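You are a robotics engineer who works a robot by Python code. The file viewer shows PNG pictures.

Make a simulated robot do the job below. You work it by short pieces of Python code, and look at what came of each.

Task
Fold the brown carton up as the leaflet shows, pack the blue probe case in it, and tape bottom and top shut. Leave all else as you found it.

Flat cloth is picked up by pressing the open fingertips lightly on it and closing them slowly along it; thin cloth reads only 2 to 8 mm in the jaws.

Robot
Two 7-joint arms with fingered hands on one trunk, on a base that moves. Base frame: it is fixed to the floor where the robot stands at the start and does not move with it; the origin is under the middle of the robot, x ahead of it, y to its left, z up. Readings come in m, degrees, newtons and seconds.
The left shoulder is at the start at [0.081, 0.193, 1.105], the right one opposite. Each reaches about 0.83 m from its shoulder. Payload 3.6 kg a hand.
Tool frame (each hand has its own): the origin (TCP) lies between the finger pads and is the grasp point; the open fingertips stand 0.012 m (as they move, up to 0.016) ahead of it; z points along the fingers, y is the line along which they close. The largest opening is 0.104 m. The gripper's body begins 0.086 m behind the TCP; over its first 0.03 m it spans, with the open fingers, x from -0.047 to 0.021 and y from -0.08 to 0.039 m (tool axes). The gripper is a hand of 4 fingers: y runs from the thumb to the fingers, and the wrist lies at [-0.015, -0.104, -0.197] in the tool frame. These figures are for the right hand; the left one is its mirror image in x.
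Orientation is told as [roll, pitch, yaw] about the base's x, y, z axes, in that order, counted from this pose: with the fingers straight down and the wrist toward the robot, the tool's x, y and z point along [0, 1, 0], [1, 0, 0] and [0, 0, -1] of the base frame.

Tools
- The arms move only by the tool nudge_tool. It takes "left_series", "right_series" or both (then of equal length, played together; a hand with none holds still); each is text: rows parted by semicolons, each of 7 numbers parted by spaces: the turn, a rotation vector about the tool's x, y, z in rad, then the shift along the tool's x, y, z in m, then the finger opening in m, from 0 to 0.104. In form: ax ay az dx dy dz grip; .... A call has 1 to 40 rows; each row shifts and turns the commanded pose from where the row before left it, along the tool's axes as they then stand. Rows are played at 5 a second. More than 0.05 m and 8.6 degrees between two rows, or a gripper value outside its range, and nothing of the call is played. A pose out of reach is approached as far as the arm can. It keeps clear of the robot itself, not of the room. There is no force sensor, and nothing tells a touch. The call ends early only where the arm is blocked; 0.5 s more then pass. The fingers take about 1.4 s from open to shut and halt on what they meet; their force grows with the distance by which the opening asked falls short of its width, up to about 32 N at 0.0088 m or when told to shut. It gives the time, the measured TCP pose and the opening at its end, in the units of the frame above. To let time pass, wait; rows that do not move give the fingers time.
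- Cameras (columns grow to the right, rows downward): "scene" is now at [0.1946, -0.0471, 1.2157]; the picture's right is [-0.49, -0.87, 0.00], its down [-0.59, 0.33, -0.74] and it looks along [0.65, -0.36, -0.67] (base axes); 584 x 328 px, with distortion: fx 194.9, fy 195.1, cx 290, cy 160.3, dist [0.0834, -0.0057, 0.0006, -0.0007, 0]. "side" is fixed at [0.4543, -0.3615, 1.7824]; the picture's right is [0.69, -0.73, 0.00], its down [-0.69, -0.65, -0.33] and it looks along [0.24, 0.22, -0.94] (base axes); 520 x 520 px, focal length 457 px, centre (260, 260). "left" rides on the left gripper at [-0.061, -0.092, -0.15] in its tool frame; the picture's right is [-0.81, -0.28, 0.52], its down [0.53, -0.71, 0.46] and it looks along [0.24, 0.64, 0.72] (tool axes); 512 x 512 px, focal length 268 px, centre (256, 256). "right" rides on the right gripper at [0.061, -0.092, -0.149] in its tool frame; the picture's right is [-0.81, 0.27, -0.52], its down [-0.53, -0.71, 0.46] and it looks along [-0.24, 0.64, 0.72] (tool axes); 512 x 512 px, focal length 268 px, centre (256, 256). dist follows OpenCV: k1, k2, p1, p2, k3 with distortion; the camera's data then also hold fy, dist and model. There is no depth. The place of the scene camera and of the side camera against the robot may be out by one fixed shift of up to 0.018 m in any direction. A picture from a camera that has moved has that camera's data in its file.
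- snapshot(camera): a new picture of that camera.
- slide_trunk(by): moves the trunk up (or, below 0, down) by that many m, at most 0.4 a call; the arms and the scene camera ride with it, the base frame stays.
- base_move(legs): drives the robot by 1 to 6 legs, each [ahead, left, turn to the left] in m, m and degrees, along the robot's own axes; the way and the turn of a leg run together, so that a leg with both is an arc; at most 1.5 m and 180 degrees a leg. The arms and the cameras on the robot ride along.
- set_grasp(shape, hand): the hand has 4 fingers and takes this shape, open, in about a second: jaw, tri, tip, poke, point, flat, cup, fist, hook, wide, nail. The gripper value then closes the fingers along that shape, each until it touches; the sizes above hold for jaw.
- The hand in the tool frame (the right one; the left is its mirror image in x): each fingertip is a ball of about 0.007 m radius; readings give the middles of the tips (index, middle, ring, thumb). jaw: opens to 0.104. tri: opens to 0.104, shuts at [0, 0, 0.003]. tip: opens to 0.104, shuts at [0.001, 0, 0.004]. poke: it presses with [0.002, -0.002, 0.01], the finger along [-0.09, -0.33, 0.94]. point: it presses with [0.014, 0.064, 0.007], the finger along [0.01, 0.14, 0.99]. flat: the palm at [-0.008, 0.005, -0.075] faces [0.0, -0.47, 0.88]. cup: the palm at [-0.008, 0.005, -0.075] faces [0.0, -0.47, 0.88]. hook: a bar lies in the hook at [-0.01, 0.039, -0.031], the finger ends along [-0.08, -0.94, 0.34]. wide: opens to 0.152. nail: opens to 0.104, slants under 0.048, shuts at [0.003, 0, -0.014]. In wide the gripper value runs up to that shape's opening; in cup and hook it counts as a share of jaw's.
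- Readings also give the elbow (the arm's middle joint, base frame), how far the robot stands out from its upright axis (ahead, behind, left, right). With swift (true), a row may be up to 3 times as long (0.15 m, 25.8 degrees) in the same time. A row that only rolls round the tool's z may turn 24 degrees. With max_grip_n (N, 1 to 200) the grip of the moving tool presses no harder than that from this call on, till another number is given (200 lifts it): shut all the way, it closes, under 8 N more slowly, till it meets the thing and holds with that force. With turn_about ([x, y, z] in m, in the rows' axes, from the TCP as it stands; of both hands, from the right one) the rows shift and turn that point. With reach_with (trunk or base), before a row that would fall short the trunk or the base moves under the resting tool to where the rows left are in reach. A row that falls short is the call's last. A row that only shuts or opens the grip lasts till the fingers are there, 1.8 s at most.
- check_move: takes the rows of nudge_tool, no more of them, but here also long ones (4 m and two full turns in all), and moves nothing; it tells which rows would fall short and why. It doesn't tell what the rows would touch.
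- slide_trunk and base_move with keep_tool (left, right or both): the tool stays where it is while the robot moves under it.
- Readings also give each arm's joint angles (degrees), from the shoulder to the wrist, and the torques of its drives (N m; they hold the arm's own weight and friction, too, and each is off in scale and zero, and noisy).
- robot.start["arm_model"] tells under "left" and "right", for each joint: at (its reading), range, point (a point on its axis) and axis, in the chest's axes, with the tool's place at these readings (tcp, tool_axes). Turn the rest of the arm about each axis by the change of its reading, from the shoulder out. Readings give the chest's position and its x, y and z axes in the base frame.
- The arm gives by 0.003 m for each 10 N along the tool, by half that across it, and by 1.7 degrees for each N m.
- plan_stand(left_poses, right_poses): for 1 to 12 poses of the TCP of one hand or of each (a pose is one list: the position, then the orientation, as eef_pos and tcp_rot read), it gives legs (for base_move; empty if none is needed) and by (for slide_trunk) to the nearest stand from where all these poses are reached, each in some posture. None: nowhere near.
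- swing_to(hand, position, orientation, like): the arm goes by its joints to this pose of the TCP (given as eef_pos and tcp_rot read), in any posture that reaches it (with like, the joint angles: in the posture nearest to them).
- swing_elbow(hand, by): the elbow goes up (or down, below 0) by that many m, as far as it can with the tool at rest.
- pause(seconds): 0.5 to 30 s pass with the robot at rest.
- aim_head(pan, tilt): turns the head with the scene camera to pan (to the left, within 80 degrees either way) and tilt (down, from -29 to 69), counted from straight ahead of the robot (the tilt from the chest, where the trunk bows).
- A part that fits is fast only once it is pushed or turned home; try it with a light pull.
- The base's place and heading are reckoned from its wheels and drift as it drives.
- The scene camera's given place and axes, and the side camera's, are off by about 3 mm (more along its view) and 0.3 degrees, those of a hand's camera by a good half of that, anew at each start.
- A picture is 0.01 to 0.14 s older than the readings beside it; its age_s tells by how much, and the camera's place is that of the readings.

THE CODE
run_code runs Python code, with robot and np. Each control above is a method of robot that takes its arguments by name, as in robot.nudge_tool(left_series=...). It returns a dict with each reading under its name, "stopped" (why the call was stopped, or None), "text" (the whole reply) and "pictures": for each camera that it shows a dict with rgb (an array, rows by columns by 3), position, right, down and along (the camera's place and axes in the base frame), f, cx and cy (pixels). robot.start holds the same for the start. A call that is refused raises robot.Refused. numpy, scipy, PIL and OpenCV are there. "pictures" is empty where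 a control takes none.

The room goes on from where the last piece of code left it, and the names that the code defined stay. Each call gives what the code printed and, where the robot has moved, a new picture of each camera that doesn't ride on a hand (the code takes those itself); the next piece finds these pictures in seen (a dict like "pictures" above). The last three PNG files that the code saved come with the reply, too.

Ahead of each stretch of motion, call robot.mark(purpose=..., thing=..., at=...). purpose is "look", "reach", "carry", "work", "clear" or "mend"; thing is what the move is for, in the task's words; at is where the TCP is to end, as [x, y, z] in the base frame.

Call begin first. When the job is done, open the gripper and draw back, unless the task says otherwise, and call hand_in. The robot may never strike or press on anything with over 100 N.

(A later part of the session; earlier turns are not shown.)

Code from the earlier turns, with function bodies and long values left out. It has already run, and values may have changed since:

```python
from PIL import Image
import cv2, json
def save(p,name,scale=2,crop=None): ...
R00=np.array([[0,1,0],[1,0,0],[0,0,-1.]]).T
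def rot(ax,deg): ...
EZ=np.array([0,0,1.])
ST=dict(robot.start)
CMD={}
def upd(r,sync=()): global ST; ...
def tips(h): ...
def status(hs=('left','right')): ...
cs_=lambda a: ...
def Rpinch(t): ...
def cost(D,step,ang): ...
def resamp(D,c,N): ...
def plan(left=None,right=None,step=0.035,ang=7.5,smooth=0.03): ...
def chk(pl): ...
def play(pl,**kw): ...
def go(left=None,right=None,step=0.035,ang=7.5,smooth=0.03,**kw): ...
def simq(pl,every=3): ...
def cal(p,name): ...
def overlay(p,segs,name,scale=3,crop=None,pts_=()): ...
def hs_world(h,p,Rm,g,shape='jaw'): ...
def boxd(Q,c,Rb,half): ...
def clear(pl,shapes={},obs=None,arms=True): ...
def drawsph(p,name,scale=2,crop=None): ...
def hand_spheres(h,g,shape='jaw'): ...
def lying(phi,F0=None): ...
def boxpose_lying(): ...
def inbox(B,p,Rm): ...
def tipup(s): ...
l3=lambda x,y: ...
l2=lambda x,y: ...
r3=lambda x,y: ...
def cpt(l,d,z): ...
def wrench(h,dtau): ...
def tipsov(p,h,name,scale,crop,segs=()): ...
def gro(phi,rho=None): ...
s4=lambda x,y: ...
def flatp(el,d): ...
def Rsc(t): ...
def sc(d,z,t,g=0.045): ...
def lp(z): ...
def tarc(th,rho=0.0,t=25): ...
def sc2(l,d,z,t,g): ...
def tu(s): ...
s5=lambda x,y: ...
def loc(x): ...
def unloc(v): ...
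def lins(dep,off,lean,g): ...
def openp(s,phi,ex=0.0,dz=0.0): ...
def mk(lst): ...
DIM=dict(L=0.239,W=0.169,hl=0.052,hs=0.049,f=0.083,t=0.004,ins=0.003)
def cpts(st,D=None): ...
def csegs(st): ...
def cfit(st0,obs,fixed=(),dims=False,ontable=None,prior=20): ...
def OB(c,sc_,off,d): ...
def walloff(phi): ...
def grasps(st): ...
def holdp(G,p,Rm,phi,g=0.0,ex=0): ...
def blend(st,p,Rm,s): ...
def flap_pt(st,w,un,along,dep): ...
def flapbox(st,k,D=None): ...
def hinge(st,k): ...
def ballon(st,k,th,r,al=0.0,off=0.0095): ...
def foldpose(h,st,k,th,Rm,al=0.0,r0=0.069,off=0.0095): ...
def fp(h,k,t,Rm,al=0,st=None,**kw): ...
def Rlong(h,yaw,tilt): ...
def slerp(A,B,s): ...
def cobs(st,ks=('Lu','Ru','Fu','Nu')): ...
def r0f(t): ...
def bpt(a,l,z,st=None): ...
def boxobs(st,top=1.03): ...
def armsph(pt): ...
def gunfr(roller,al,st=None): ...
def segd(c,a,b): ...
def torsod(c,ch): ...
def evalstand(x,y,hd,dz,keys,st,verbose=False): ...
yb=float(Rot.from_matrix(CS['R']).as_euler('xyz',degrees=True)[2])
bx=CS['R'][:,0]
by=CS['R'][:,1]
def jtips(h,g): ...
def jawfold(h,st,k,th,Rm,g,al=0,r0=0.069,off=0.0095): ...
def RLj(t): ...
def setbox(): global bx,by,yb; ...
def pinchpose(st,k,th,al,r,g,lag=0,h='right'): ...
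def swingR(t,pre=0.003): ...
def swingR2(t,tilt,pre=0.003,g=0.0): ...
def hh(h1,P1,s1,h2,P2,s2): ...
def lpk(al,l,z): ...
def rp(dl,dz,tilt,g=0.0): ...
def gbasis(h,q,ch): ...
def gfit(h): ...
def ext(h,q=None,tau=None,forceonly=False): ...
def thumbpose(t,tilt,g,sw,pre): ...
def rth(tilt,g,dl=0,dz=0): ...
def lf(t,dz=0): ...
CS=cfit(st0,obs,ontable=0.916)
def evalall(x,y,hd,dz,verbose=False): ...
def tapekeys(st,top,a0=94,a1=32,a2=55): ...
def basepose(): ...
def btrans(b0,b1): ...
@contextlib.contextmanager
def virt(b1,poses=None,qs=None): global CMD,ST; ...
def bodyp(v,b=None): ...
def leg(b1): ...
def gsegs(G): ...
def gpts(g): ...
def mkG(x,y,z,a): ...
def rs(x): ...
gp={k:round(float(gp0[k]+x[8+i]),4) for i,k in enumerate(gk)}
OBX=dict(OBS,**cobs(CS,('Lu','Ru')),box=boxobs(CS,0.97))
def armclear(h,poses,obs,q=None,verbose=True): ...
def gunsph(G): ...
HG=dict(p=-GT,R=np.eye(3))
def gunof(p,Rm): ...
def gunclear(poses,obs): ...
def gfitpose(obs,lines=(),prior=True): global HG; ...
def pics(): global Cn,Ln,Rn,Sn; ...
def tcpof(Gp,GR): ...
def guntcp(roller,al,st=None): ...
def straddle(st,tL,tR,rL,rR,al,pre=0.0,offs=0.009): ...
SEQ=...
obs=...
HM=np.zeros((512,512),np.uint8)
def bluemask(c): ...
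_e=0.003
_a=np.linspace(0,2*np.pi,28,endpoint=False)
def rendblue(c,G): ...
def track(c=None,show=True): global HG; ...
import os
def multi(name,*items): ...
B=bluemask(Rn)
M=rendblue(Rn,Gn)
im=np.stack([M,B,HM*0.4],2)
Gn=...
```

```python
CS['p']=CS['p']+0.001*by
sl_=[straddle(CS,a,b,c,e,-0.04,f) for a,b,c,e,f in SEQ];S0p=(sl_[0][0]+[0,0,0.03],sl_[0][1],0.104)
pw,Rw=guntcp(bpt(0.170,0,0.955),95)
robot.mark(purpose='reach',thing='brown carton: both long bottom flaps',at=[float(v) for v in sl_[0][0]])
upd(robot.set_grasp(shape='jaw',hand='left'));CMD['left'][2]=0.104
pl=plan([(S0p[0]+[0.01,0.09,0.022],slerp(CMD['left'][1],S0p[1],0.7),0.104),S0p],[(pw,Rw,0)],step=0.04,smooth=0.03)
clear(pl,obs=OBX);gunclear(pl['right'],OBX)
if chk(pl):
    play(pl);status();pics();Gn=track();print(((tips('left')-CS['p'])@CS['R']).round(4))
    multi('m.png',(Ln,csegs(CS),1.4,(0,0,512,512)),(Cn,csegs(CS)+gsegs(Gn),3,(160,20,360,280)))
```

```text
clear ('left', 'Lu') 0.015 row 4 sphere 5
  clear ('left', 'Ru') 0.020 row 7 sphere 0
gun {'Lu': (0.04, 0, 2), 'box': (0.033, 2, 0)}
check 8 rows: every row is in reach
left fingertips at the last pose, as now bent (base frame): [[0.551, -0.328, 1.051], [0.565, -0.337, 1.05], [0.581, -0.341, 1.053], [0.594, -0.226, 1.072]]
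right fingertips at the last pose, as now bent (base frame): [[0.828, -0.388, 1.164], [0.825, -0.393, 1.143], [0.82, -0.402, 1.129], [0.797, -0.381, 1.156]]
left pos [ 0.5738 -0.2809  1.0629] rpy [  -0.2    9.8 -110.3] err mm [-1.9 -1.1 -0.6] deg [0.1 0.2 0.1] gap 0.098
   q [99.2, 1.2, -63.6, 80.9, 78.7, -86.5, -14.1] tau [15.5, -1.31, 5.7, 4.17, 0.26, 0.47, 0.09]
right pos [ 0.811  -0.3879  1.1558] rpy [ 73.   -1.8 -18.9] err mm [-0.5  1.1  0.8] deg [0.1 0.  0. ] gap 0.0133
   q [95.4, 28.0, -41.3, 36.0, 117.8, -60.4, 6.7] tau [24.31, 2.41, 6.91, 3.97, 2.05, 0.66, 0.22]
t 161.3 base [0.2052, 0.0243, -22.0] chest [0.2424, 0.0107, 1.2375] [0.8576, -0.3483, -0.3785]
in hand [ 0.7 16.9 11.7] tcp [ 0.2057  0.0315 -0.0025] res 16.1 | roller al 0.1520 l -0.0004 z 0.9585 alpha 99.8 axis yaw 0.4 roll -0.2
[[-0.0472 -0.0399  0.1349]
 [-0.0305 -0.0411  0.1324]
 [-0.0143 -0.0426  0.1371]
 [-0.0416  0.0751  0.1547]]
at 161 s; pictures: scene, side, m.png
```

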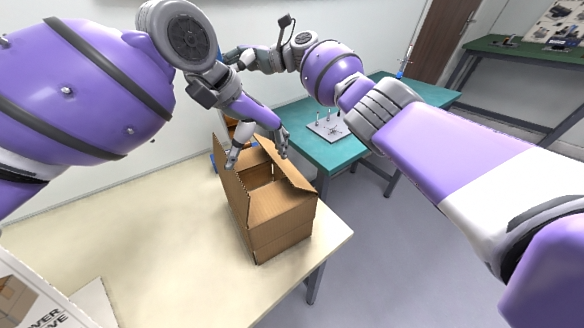

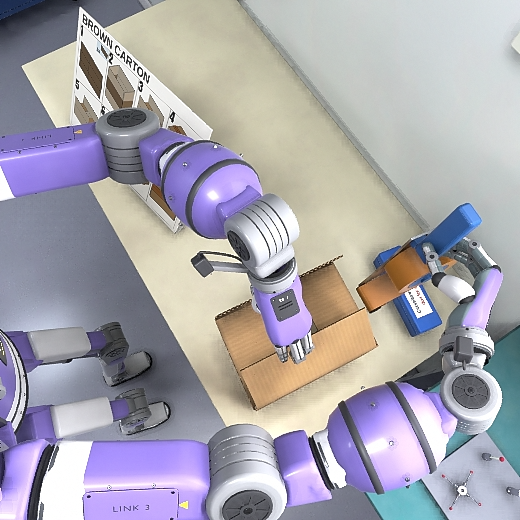

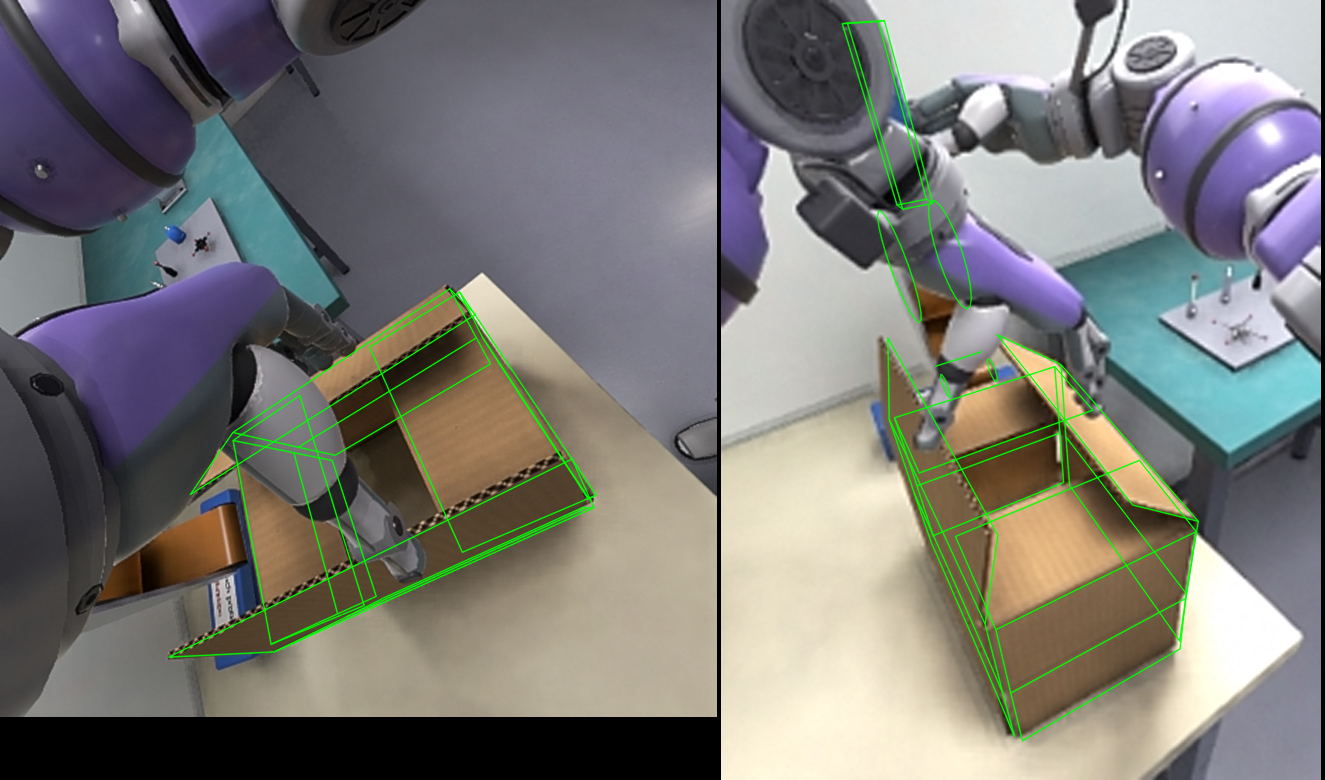

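```python
print(ST['right_fingertips'])
a=[(sl_[0][0]+[0,0,0.014]+0.0015*by,sl_[0][1],0.104)]+[(p+0.0015*by*(1-i/9),Rm,g) for i,(p,Rm,g) in enumerate(sl_)]
r0=CMD['right'];pl={'left':a,'right':[(r0[0]+bx*0.012*min(1,(i+1)/4),r0[1],0) for i in range(len(a))]}
if chk(pl):
    robot.mark(purpose='work',thing='brown carton: shut both long bottom flaps',at=[float(v) for v in a[-1][0]])
    play(pl);status();pics();Gn=track();print(((tips('left')-CS['p'])@CS['R']).round(4),ext('left',forceonly=True),ST['right_fingertips'])
    stx=dict(CS);stx['b']=dict(CS['b'],Fu=-90,Nu=-90,Ru=-90,Lu=-90)
    multi('m.png',(Ln,csegs(stx),2,(0,130,512,512)),(Sn,csegs(stx)+gsegs(Gn),3,(205,240,425,420)))
```

```text
[[0.0053, 0.0165, 0.0037], [-0.0116, 0.0137, 0.0043], [-0.0269, 0.0127, -0.0019], [0.0008, -0.014, 0.0034]]
check 11 rows: every row is in reach
left fingertips at the last pose, as now bent (base frame): [[0.544, -0.345, 0.97], [0.559, -0.353, 0.969], [0.574, -0.358, 0.973], [0.59, -0.237, 0.971]]
right fingertips at the last pose, as now bent (base frame): [[0.84, -0.393, 1.16], [0.836, -0.397, 1.144], [0.832, -0.406, 1.13], [0.809, -0.385, 1.155]]
left pos [ 0.5707 -0.294   0.9795] rpy [   0.4   -0.2 -110.4] err mm [ 0.  -0.7  7. ] deg [-0.3 -0.3  0. ] gap 0.0829
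   q [86.8, 5.8, -65.9, 84.4, 73.5, -71.4, -19.8] tau [11.0, -2.14, 1.19, 2.6, 0.13, 0.07, 0.1]
right pos [ 0.8213 -0.3917  1.1561] rpy [ 73.1  -1.7 -18.9] err mm [-1.5  1.5  1.1] deg [0.2 0.1 0. ] gap 0.0127
   q [101.0, 22.3, -40.6, 20.6, 118.0, -64.7, -0.6] tau [25.21, 1.5, 4.97, 4.41, 2.21, 0.4, 0.19]
t 164.1 base [0.2052, 0.0243, -22.0] chest [0.2409, 0.0121, 1.2378] [0.8581, -0.3485, -0.3772]
in hand [-1.  18.2  8.7] tcp [ 0.2042  0.0315 -0.0018] res 12.1 | roller al 0.1740 l 0.0050 z 0.9571 alpha 96.8 axis yaw -0.8 roll 1.2
[[-0.0461 -0.0479  0.0583]
 [-0.0279 -0.0296  0.0612]
 [-0.0113 -0.0345  0.0641]
 [-0.0397  0.0659  0.0635]] [ 1.98  3.8  11.75] [[0.0077, 0.0162, 0.004], [-0.0116, 0.0137, 0.0043], [-0.0265, 0.0119, -0.0002], [0.0008, -0.0159, 0.003]]
at 164 s; pictures: scene, side, m.png
```

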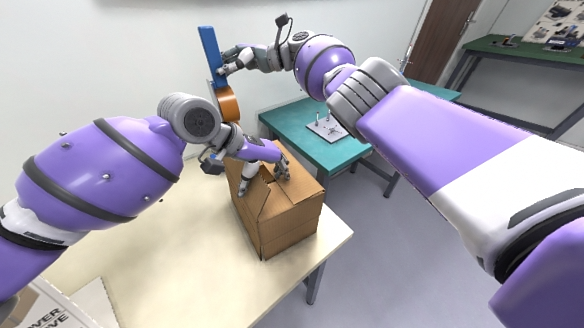

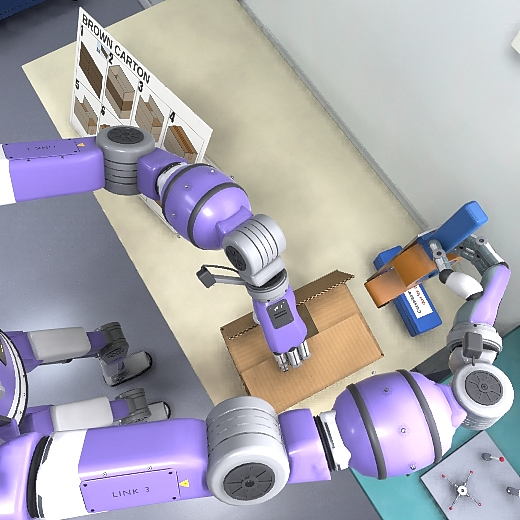

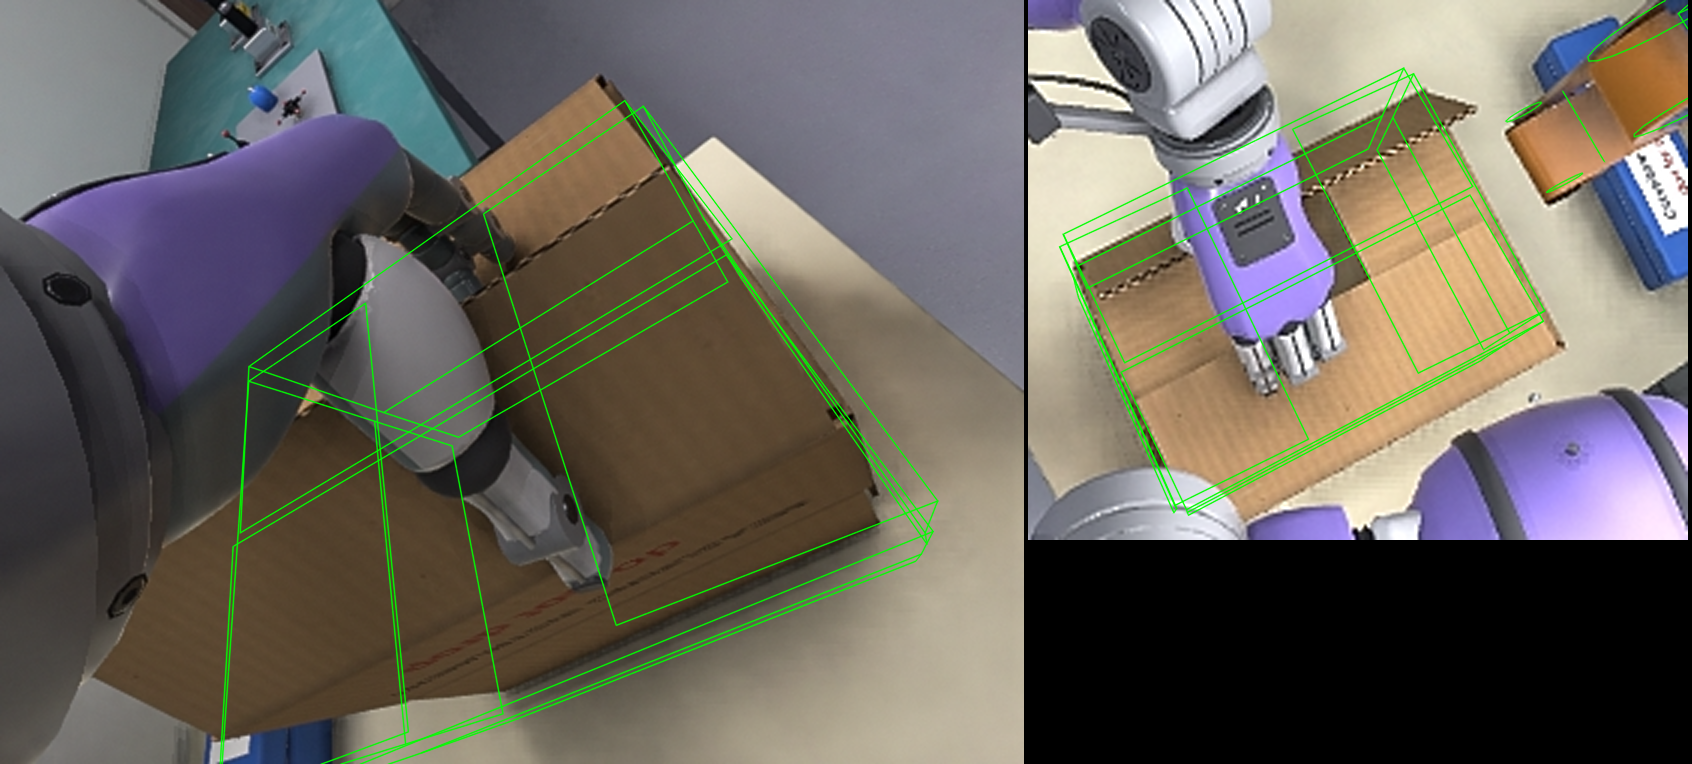

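```python
l0=CMD['left'];Rv=rot(EZ,yb-90)@R00
a=[(l0[0]+[0,0,0.012],Rv,0.09),(l0[0]+[0,0,0.03]+0.002*by,Rv,0.104),(l0[0]+[0,0,0.055]+0.004*by,Rv,0.104),(l0[0]+[0,0,0.08]+0.005*by,Rv,0.104),(l0[0]+[0,0,0.098]+0.007*by,Rv,0.09),(l0[0]+[0,0,0.102]+0.009*by,Rv,0.075),(l0[0]+[0,0,0.102]+0.01*by,Rv,0.06)]
pl={'left':a}
if chk(pl):
    robot.mark(purpose='mend',thing='brown carton: long bottom flaps, second try',at=[float(v) for v in a[-1][0]])
    play(pl);status(('left',));pics();Gn=track();print(ST['left_fingertips'])
    stx=dict(CS);stx['p']=CS['p']-0.008*by;stx['b']=dict(CS['b'],Lu=-16)
    multi('m.png',(Ln,[],2,(60,130,512,512)),(Sn,[],3,(205,240,425,420)))
```

```text
check 7 rows: every row is in reach
left fingertips at the last pose, as now bent (base frame): [[0.55, -0.329, 1.07], [0.572, -0.318, 1.072], [0.586, -0.328, 1.075], [0.595, -0.224, 1.075]]
left pos [ 0.5734 -0.2838  1.0756] rpy [   0.2   -0.2 -110.4] err mm [-0.8  0.1  1.1] deg [-0.3 -0.1  0. ] gap 0.0595
   q [96.1, 6.0, -60.7, 86.7, 80.3, -79.4, -14.9] tau [15.36, -1.23, 5.38, 3.93, 0.3, 0.47, 0.16]
t 166.7 base [0.2052, 0.0243, -22.0] chest [0.2401, 0.0112, 1.238] [0.8579, -0.3483, -0.3777]
in hand [-0.4 17.5 11.7] tcp [ 0.2056  0.0325 -0.0027] res 13.3 | roller al 0.1644 l 0.0020 z 0.9591 alpha 99.8 axis yaw -0.7 roll 0.5
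[[-0.0061, 0.0376, 0.0035], [0.0116, 0.0377, 0.0039], [0.0282, 0.0386, 0.0005], [-0.0001, -0.0374, 0.0024]]
at 167 s; pictures: scene, side, m.png
```

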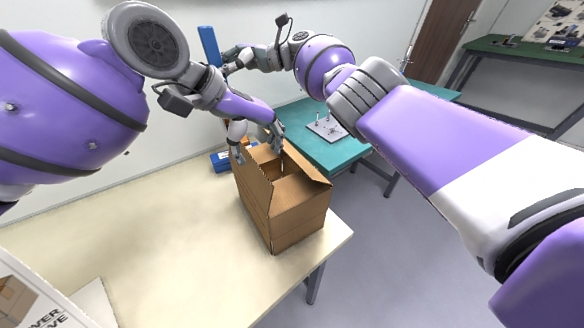

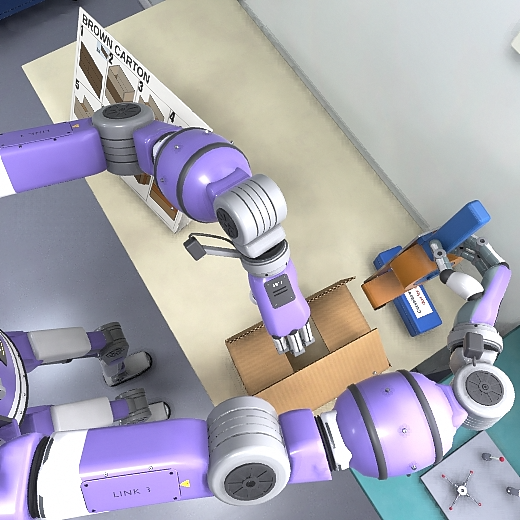

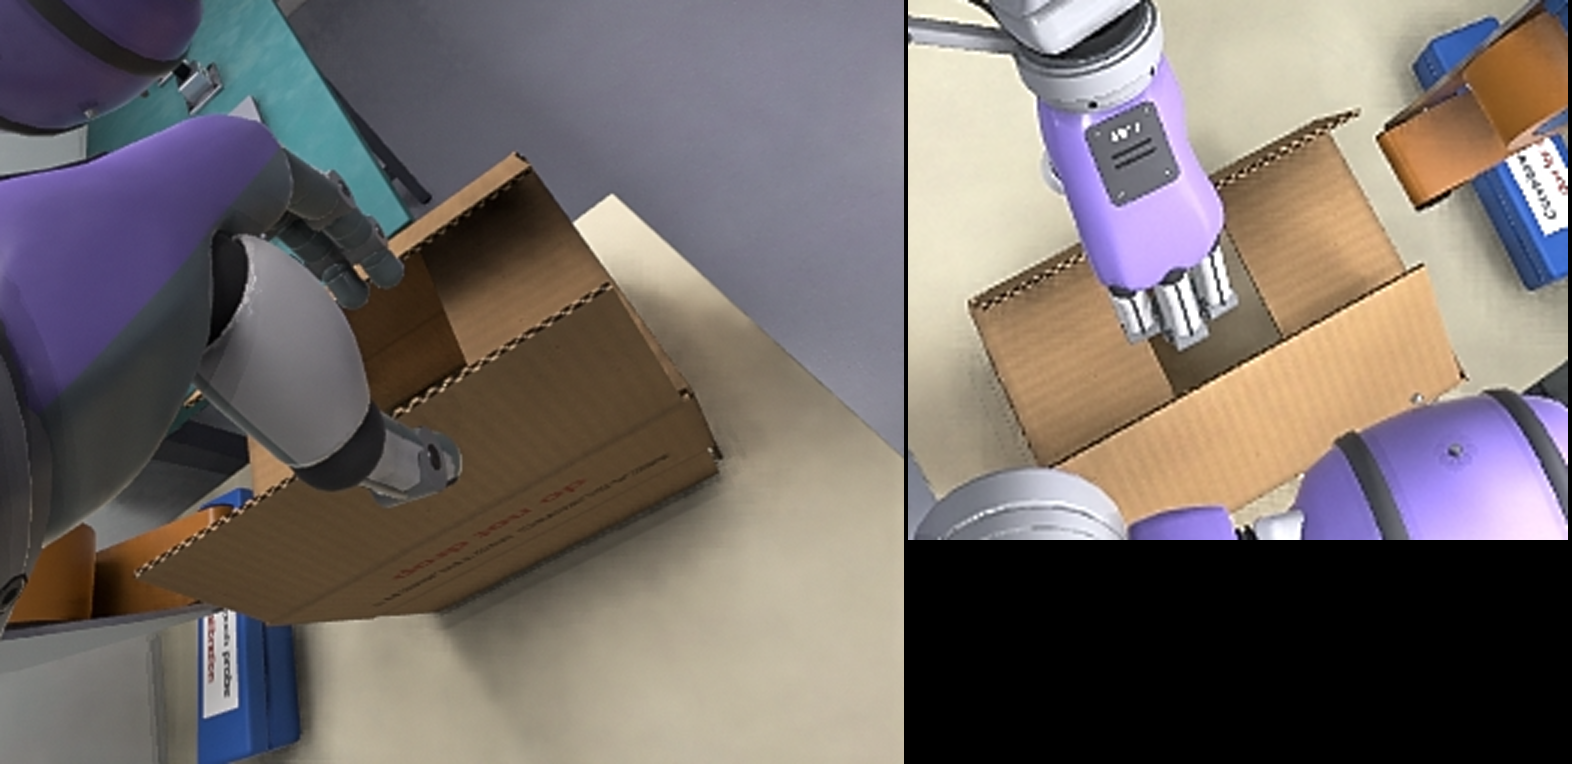

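```python
obs=OB(Ln,2,(60,130),dict(Lu0=(135,573),Lu1=(609,286),Luh0=(268,622),Luh1=(690,394),Ld0=(440,611),Ld1=(718,470),Ru0=(530,165),Ruh0=(517,152)))+OB(Sn,3,(205,240),dict(Lu0=(452,113),Ru1=(515,265),Ruh1=(557,378),Luh0=(415,117),Nuh0=(62,305)))
stx['p']=CS['p']-0.03*by
CS=cfit(stx,obs,ontable=0.916);setbox();CS['R']=rot(EZ,yb)
multi('m.png',(Ln,csegs(CS),2,(60,130,512,512)))
q_=cpts(CS);print([((q_[k]-CS['p'])@CS['R']).round(4) for k in('Lu0','Lu1','Ru0','Ru1')],((tips('left')-CS['p'])@CS['R']).round(4))
```

```text
p [ 0.5936 -0.3519  0.9182] loc [ 0.0033 -0.0921  0.9182] rpy [ -0.    0.1 -18.5] phi 87.4 {'Ru': -49.6, 'Rd': 0.5, 'Fu': -86.7, 'Fd': -0.2, 'Lu': -16.0, 'Ld': -2.3, 'Nu': -88.7, 'Nd': 2.2}
res px [('Lu0', 2.1), ('Lu1', 2.8), ('Luh0', 3.7), ('Luh1', 4.9), ('Ld0', 1.8), ('Ru0', 3.3), ('Lu0', 1.6), ('Luh0', 2.5), ('Nuh0', 4.2)] rms 2.71 lowest 0.782
[array([0.1206, 0.0631, 0.1327]), array([-0.1129,  0.0631,  0.1327]), array([-0.1206, -0.0221,  0.1063]), array([ 0.1129, -0.0221,  0.1063])] [[-0.0481  0.0208  0.154 ]
 [-0.0304  0.0201  0.1536]
 [-0.0139  0.0187  0.1571]
 [-0.0396  0.0956  0.1548]]
at 167 s; pictures: m.png
```

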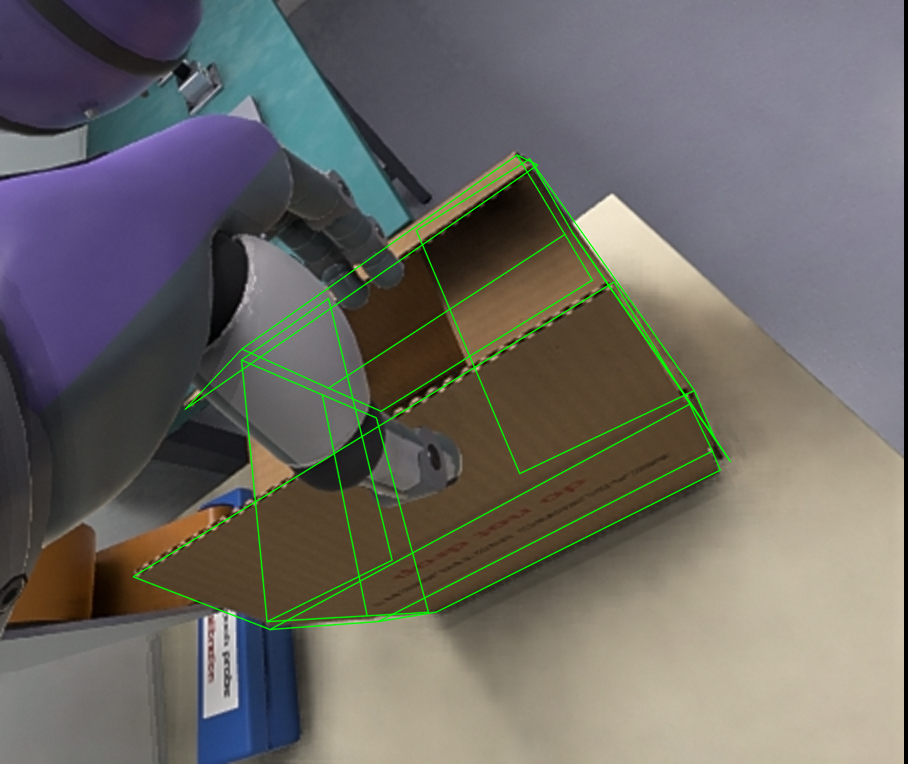

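```python
CS['p'][2]=0.917;Rv=rot(EZ,yb-90)@R00;GS=0.045
def thL(l,h,al=-0.04,Rm=None,g=GS):
    Rm=Rv if Rm is None else Rm
    return (bpt(al,l,CS['p'][2]+0.0515+h)-Rm@[0,-(g/2+0.0075),0.0025]+[0.0008,0,0],Rm,g)
def edge(t):
    c,s=cs_(t);return 0.0845*(1-s)+0.002*c+0.0032,0.0845*c+0.002*s+0.0063
e0=edge(16);print(e0)
a=[thL(e0[0]+0.015,e0[1]+0.017,g=0.052),thL(e0[0]+0.002,e0[1]+0.012),thL(e0[0],e0[1]+0.005),thL(e0[0],e0[1]-0.001)]
for t,pre in((20,0.002),(26,0.003),(33,0.003),(40,0.003)):
    e=edge(t);a.append(thL(e0[0]+0.85*(e[0]-e0[0]),e[1]-pre))
pl={'left':a}
if chk(pl):
    robot.mark(purpose='work',thing='brown carton: shut both long bottom flaps',at=[float(v) for v in thL(0.028,0.002)[0]])
    play(pl);status(('left',));pics();print(ST['left_fingertips'],ext('left',forceonly=True),((tips('left')-CS['p'])@CS['R']).round(4))
    stx=dict(CS);stx['p']=CS['p']+0.003*by;stx['b']=dict(CS['b'],Lu=-40)
    multi('m.png',(Ln,csegs(stx),2,(60,130,512,512)),(Cn,csegs(stx),4,(215,110,355,270)))
```

```text
(np.float64(0.06633116682534021), np.float64(0.08807788801842194))
check 8 rows: every row is in reach
left fingertips at the last pose, as now bent (base frame): [[0.541, -0.363, 1.037], [0.557, -0.369, 1.037], [0.573, -0.375, 1.04], [0.57, -0.295, 1.038]]
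left pos [ 0.5586 -0.3303  1.0418] rpy [   0.1   -0.1 -108.9] err mm [-0.9 -0.2  1.5] deg [-0.1 -0.1 -0.4] gap 0.0459
   q [94.4, -1.3, -64.0, 78.9, 75.2, -74.8, -14.7] tau [15.39, -1.56, 5.04, 3.78, 0.29, 0.62, 0.05]
t 168.7 base [0.2052, 0.0243, -22.0] chest [0.2399, 0.0114, 1.2379] [0.858, -0.3483, -0.3775]
[[-0.006, 0.0283, 0.004], [0.0112, 0.0286, 0.0039], [0.0283, 0.0297, 0.001], [-0.0001, -0.0317, 0.0025]] [0.23 1.21 0.8 ] [[-0.0463 -0.0189  0.1208]
 [-0.0291 -0.0193  0.121 ]
 [-0.012  -0.0205  0.1239]
 [-0.0399  0.0411  0.1222]]
at 169 s; pictures: scene, side, m.png
```

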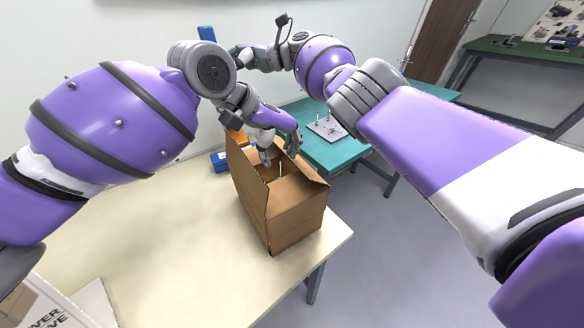

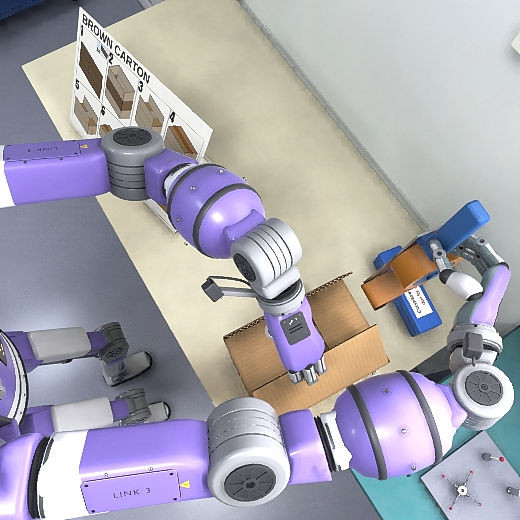

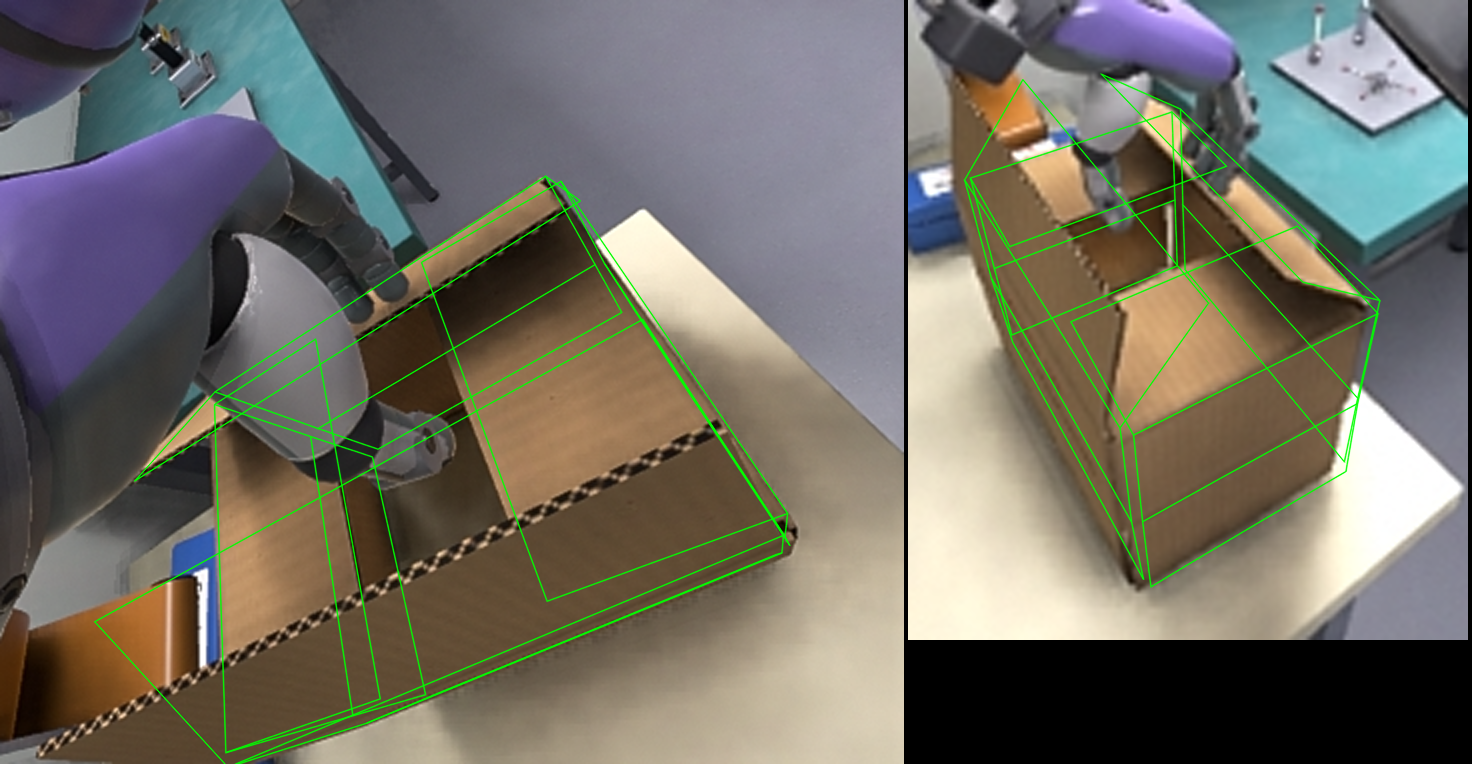

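```python
pics()
status(('left','right'))
print(CS)
save(Sn,'S.png',2)
save(Cn,'C.png',2)
save(Ln,'L.png',1.6)
```

```text
left pos [ 0.5586 -0.3303  1.0418] rpy [   0.1   -0.1 -108.9] err mm [-0.9 -0.2  1.5] deg [-0.1 -0.1 -0.4] gap 0.0459
   q [94.4, -1.3, -64.0, 78.9, 75.2, -74.8, -14.7] tau [15.39, -1.56, 5.04, 3.78, 0.29, 0.62, 0.05]
right pos [ 0.8225 -0.3932  1.1562] rpy [ 73.1  -1.8 -18.9] err mm [-0.3  0.   1.2] deg [ 0.2 -0.   0. ] gap 0.0128
   q [100.8, 22.4, -40.6, 21.1, 118.0, -64.5, -0.4] tau [24.79, 1.69, 5.08, 4.3, 2.21, 0.41, 0.18]
t 168.7 base [0.2052, 0.0243, -22.0] chest [0.2399, 0.0114, 1.2379] [0.858, -0.3483, -0.3775]
{'p': array([ 0.5936, -0.3519,  0.917 ]), 'R': array([[ 0.9484,  0.3171,  0.    ],
       [-0.3171,  0.9484,  0.    ],
       [ 0.    ,  0.    ,  1.    ]]), 'phi': np.float64(87.41509638065835), 'b': {'Ru': np.float64(-49.561041357544525), 'Rd': np.float64(0.4765912003302102), 'Fu': np.float64(-86.68150826861499), 'Fd': np.float64(-0.15600966895345011), 'Lu': np.float64(-16.02505279120234), 'Ld': np.float64(-2.3391649317392655), 'Nu': np.float64(-88.66302228024374), 'Nd': np.float64(2.2265047441531354)}}
at 169 s; pictures: S.png, C.png, L.png
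```

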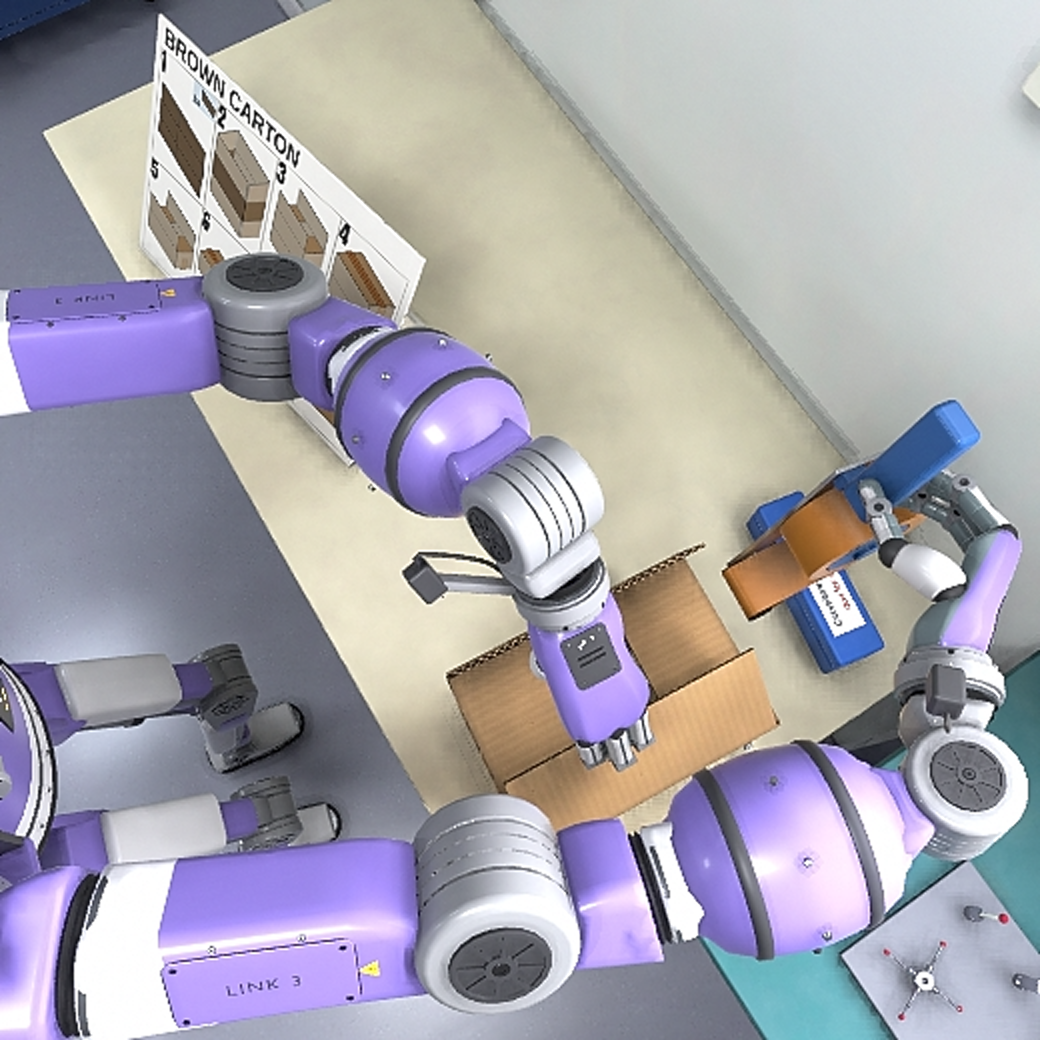

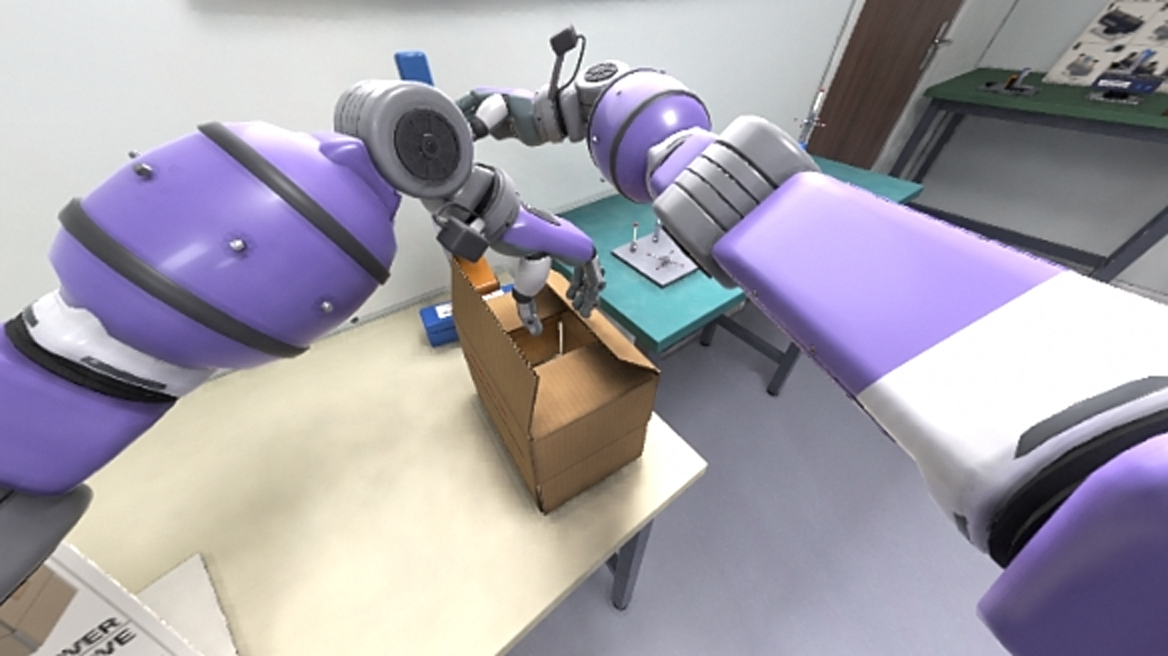

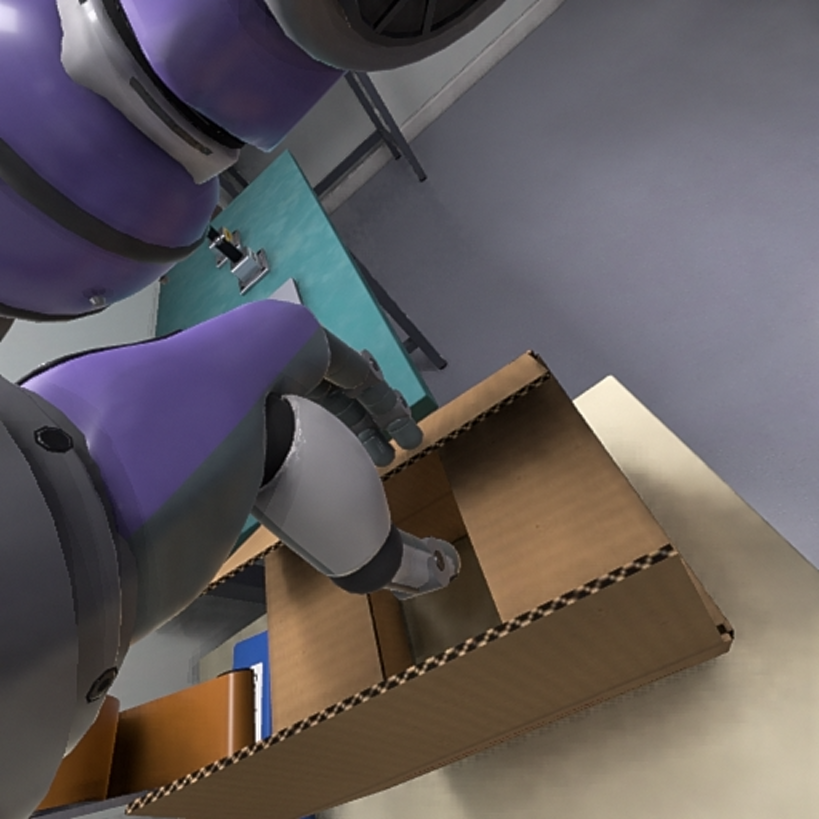

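```python
overlay(Ln,csegs(CS),'L.png',2)
overlay(Sn,csegs(CS),'S.png',4,(200,250,420,430))
overlay(Cn,csegs(CS),'C.png',5,(210,110,350,270))
print(DIM)
```

```text
{'L': 0.2395, 'W': 0.169, 'hl': 0.0515, 'hs': 0.0474, 'f': 0.0845, 't': 0.004, 'ins': 0.003}
at 169 s; pictures: L.png, S.png, C.png
```

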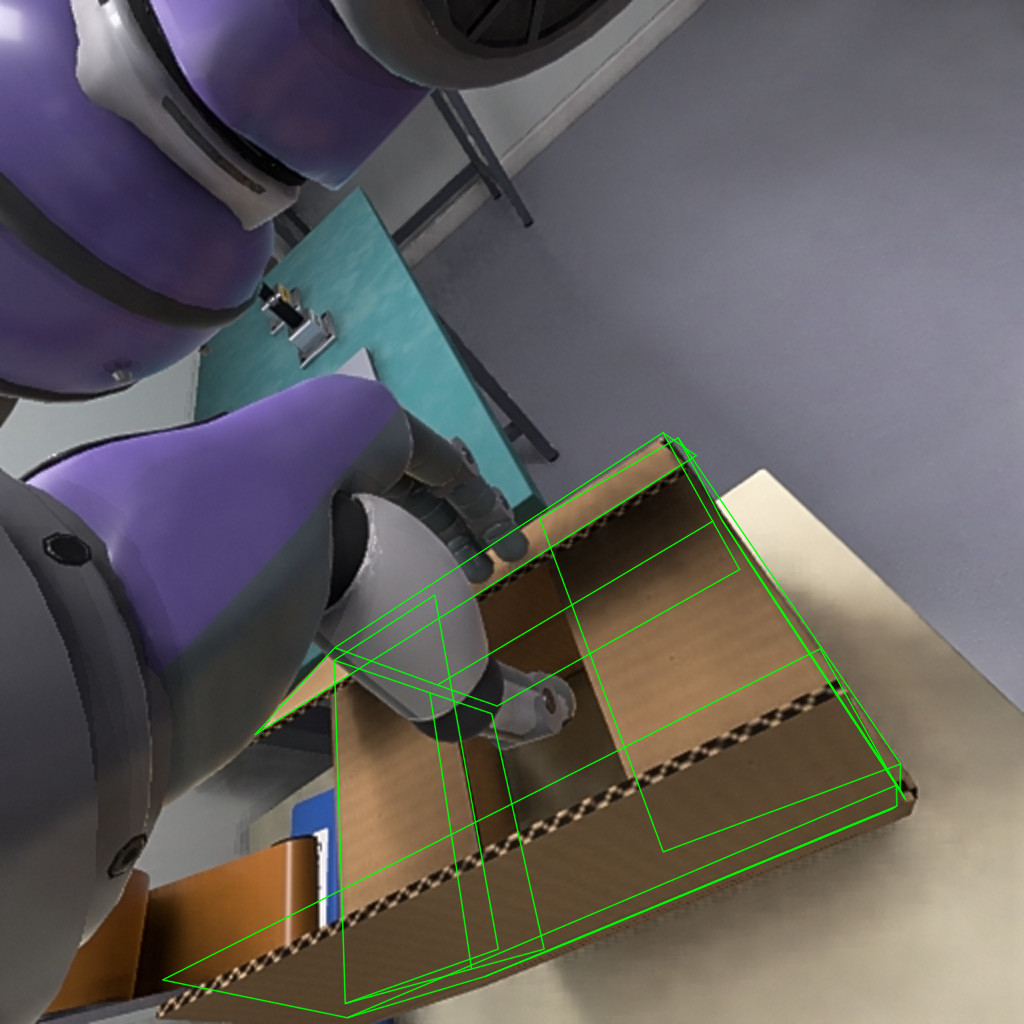

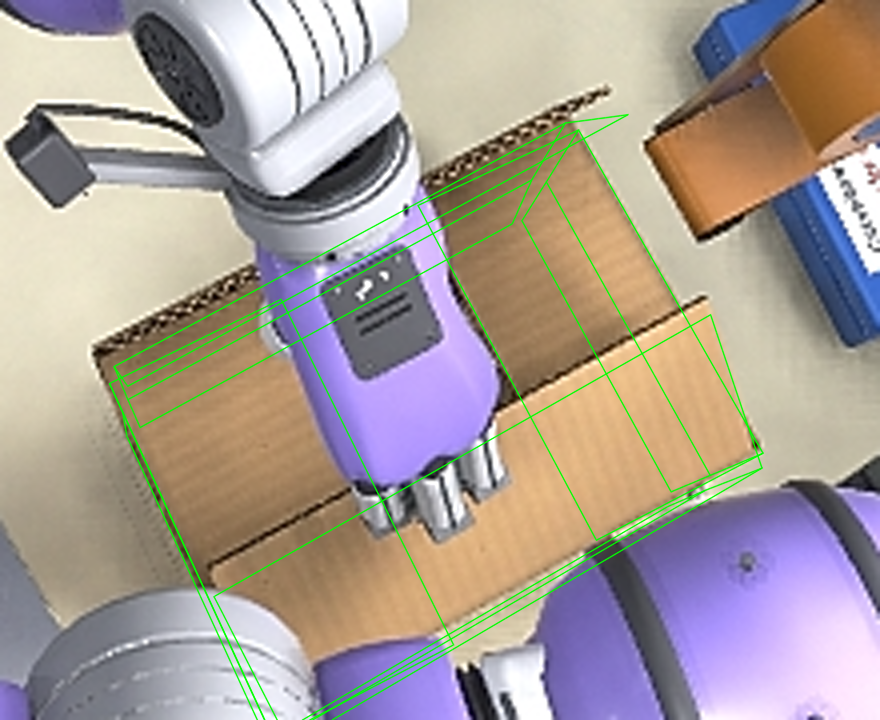

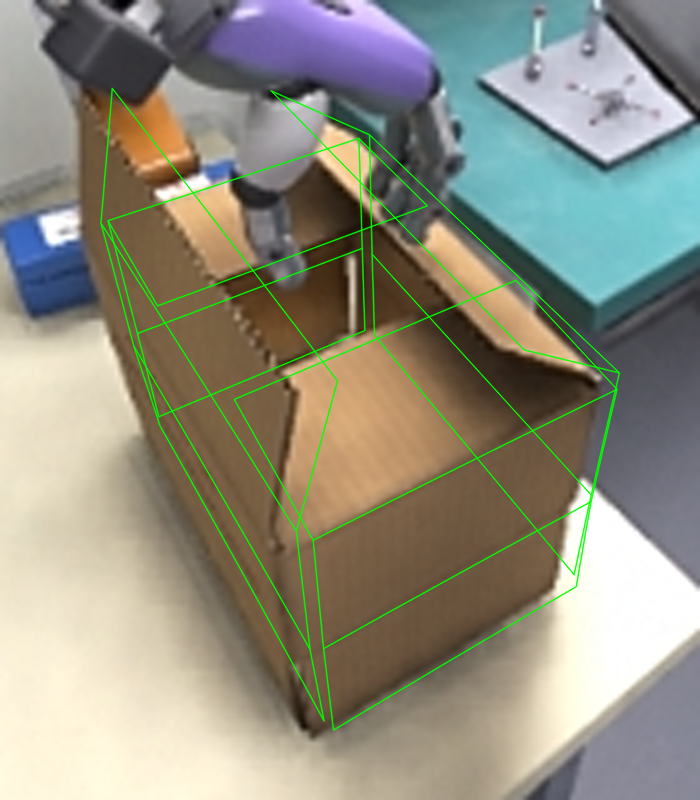

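```python
obs=OB(Ln,2,(0,0),{'Lu0':(160,1013),'Lu1':(842,685),'Ru0':(686,470),'Ru1':(256,736),'Luh1':(915,800),'Ruh0':(665,437)})+OB(Sn,4,(200,250),{'Lu0':(610,91),'Lu1':(95,351),'Ru0':(212,569),'Ru1':(708,299),'Ruh1':(761,447)})+OB(Cn,5,(210,110),{'Lu1':(288,374),'Ru0':(499,345),'Ruh0':(604,375),'Luh1':(273,545),'Ld1':(303,730),'Rd0':(556,585)})
st=cfit(CS,obs,ontable=0.916)
multi('M.png',(Ln,csegs(st),1.5,(50,180,480,512)),(Sn,csegs(st),3,(200,250,420,430)),(Cn,csegs(st),3.5,(210,110,350,270)))
save(Rn,'R.png',1.5)
```

```text
p [ 0.5962 -0.3461  0.9178] loc [ 0.0052 -0.086   0.9178] rpy [ -0.1   0.6 -19.3] phi 88.9 {'Ru': -49.2, 'Rd': -4.1, 'Fu': -86.7, 'Fd': -0.2, 'Lu': -13.0, 'Ld': 0.5, 'Nu': -88.7, 'Nd': 2.2}
res px [('Lu0', 3.1), ('Lu1', 8.5), ('Ru0', 5.0), ('Ru1', 6.5), ('Luh1', 6.3), ('Ruh0', 2.4), ('Lu0', 2.0), ('Lu1', 4.8), ('Ruh1', 2.2), ('Lu1', 4.6), ('Luh1', 1.8)] rms 3.88 lowest 0.7804
at 169 s; pictures: M.png, R.png
```

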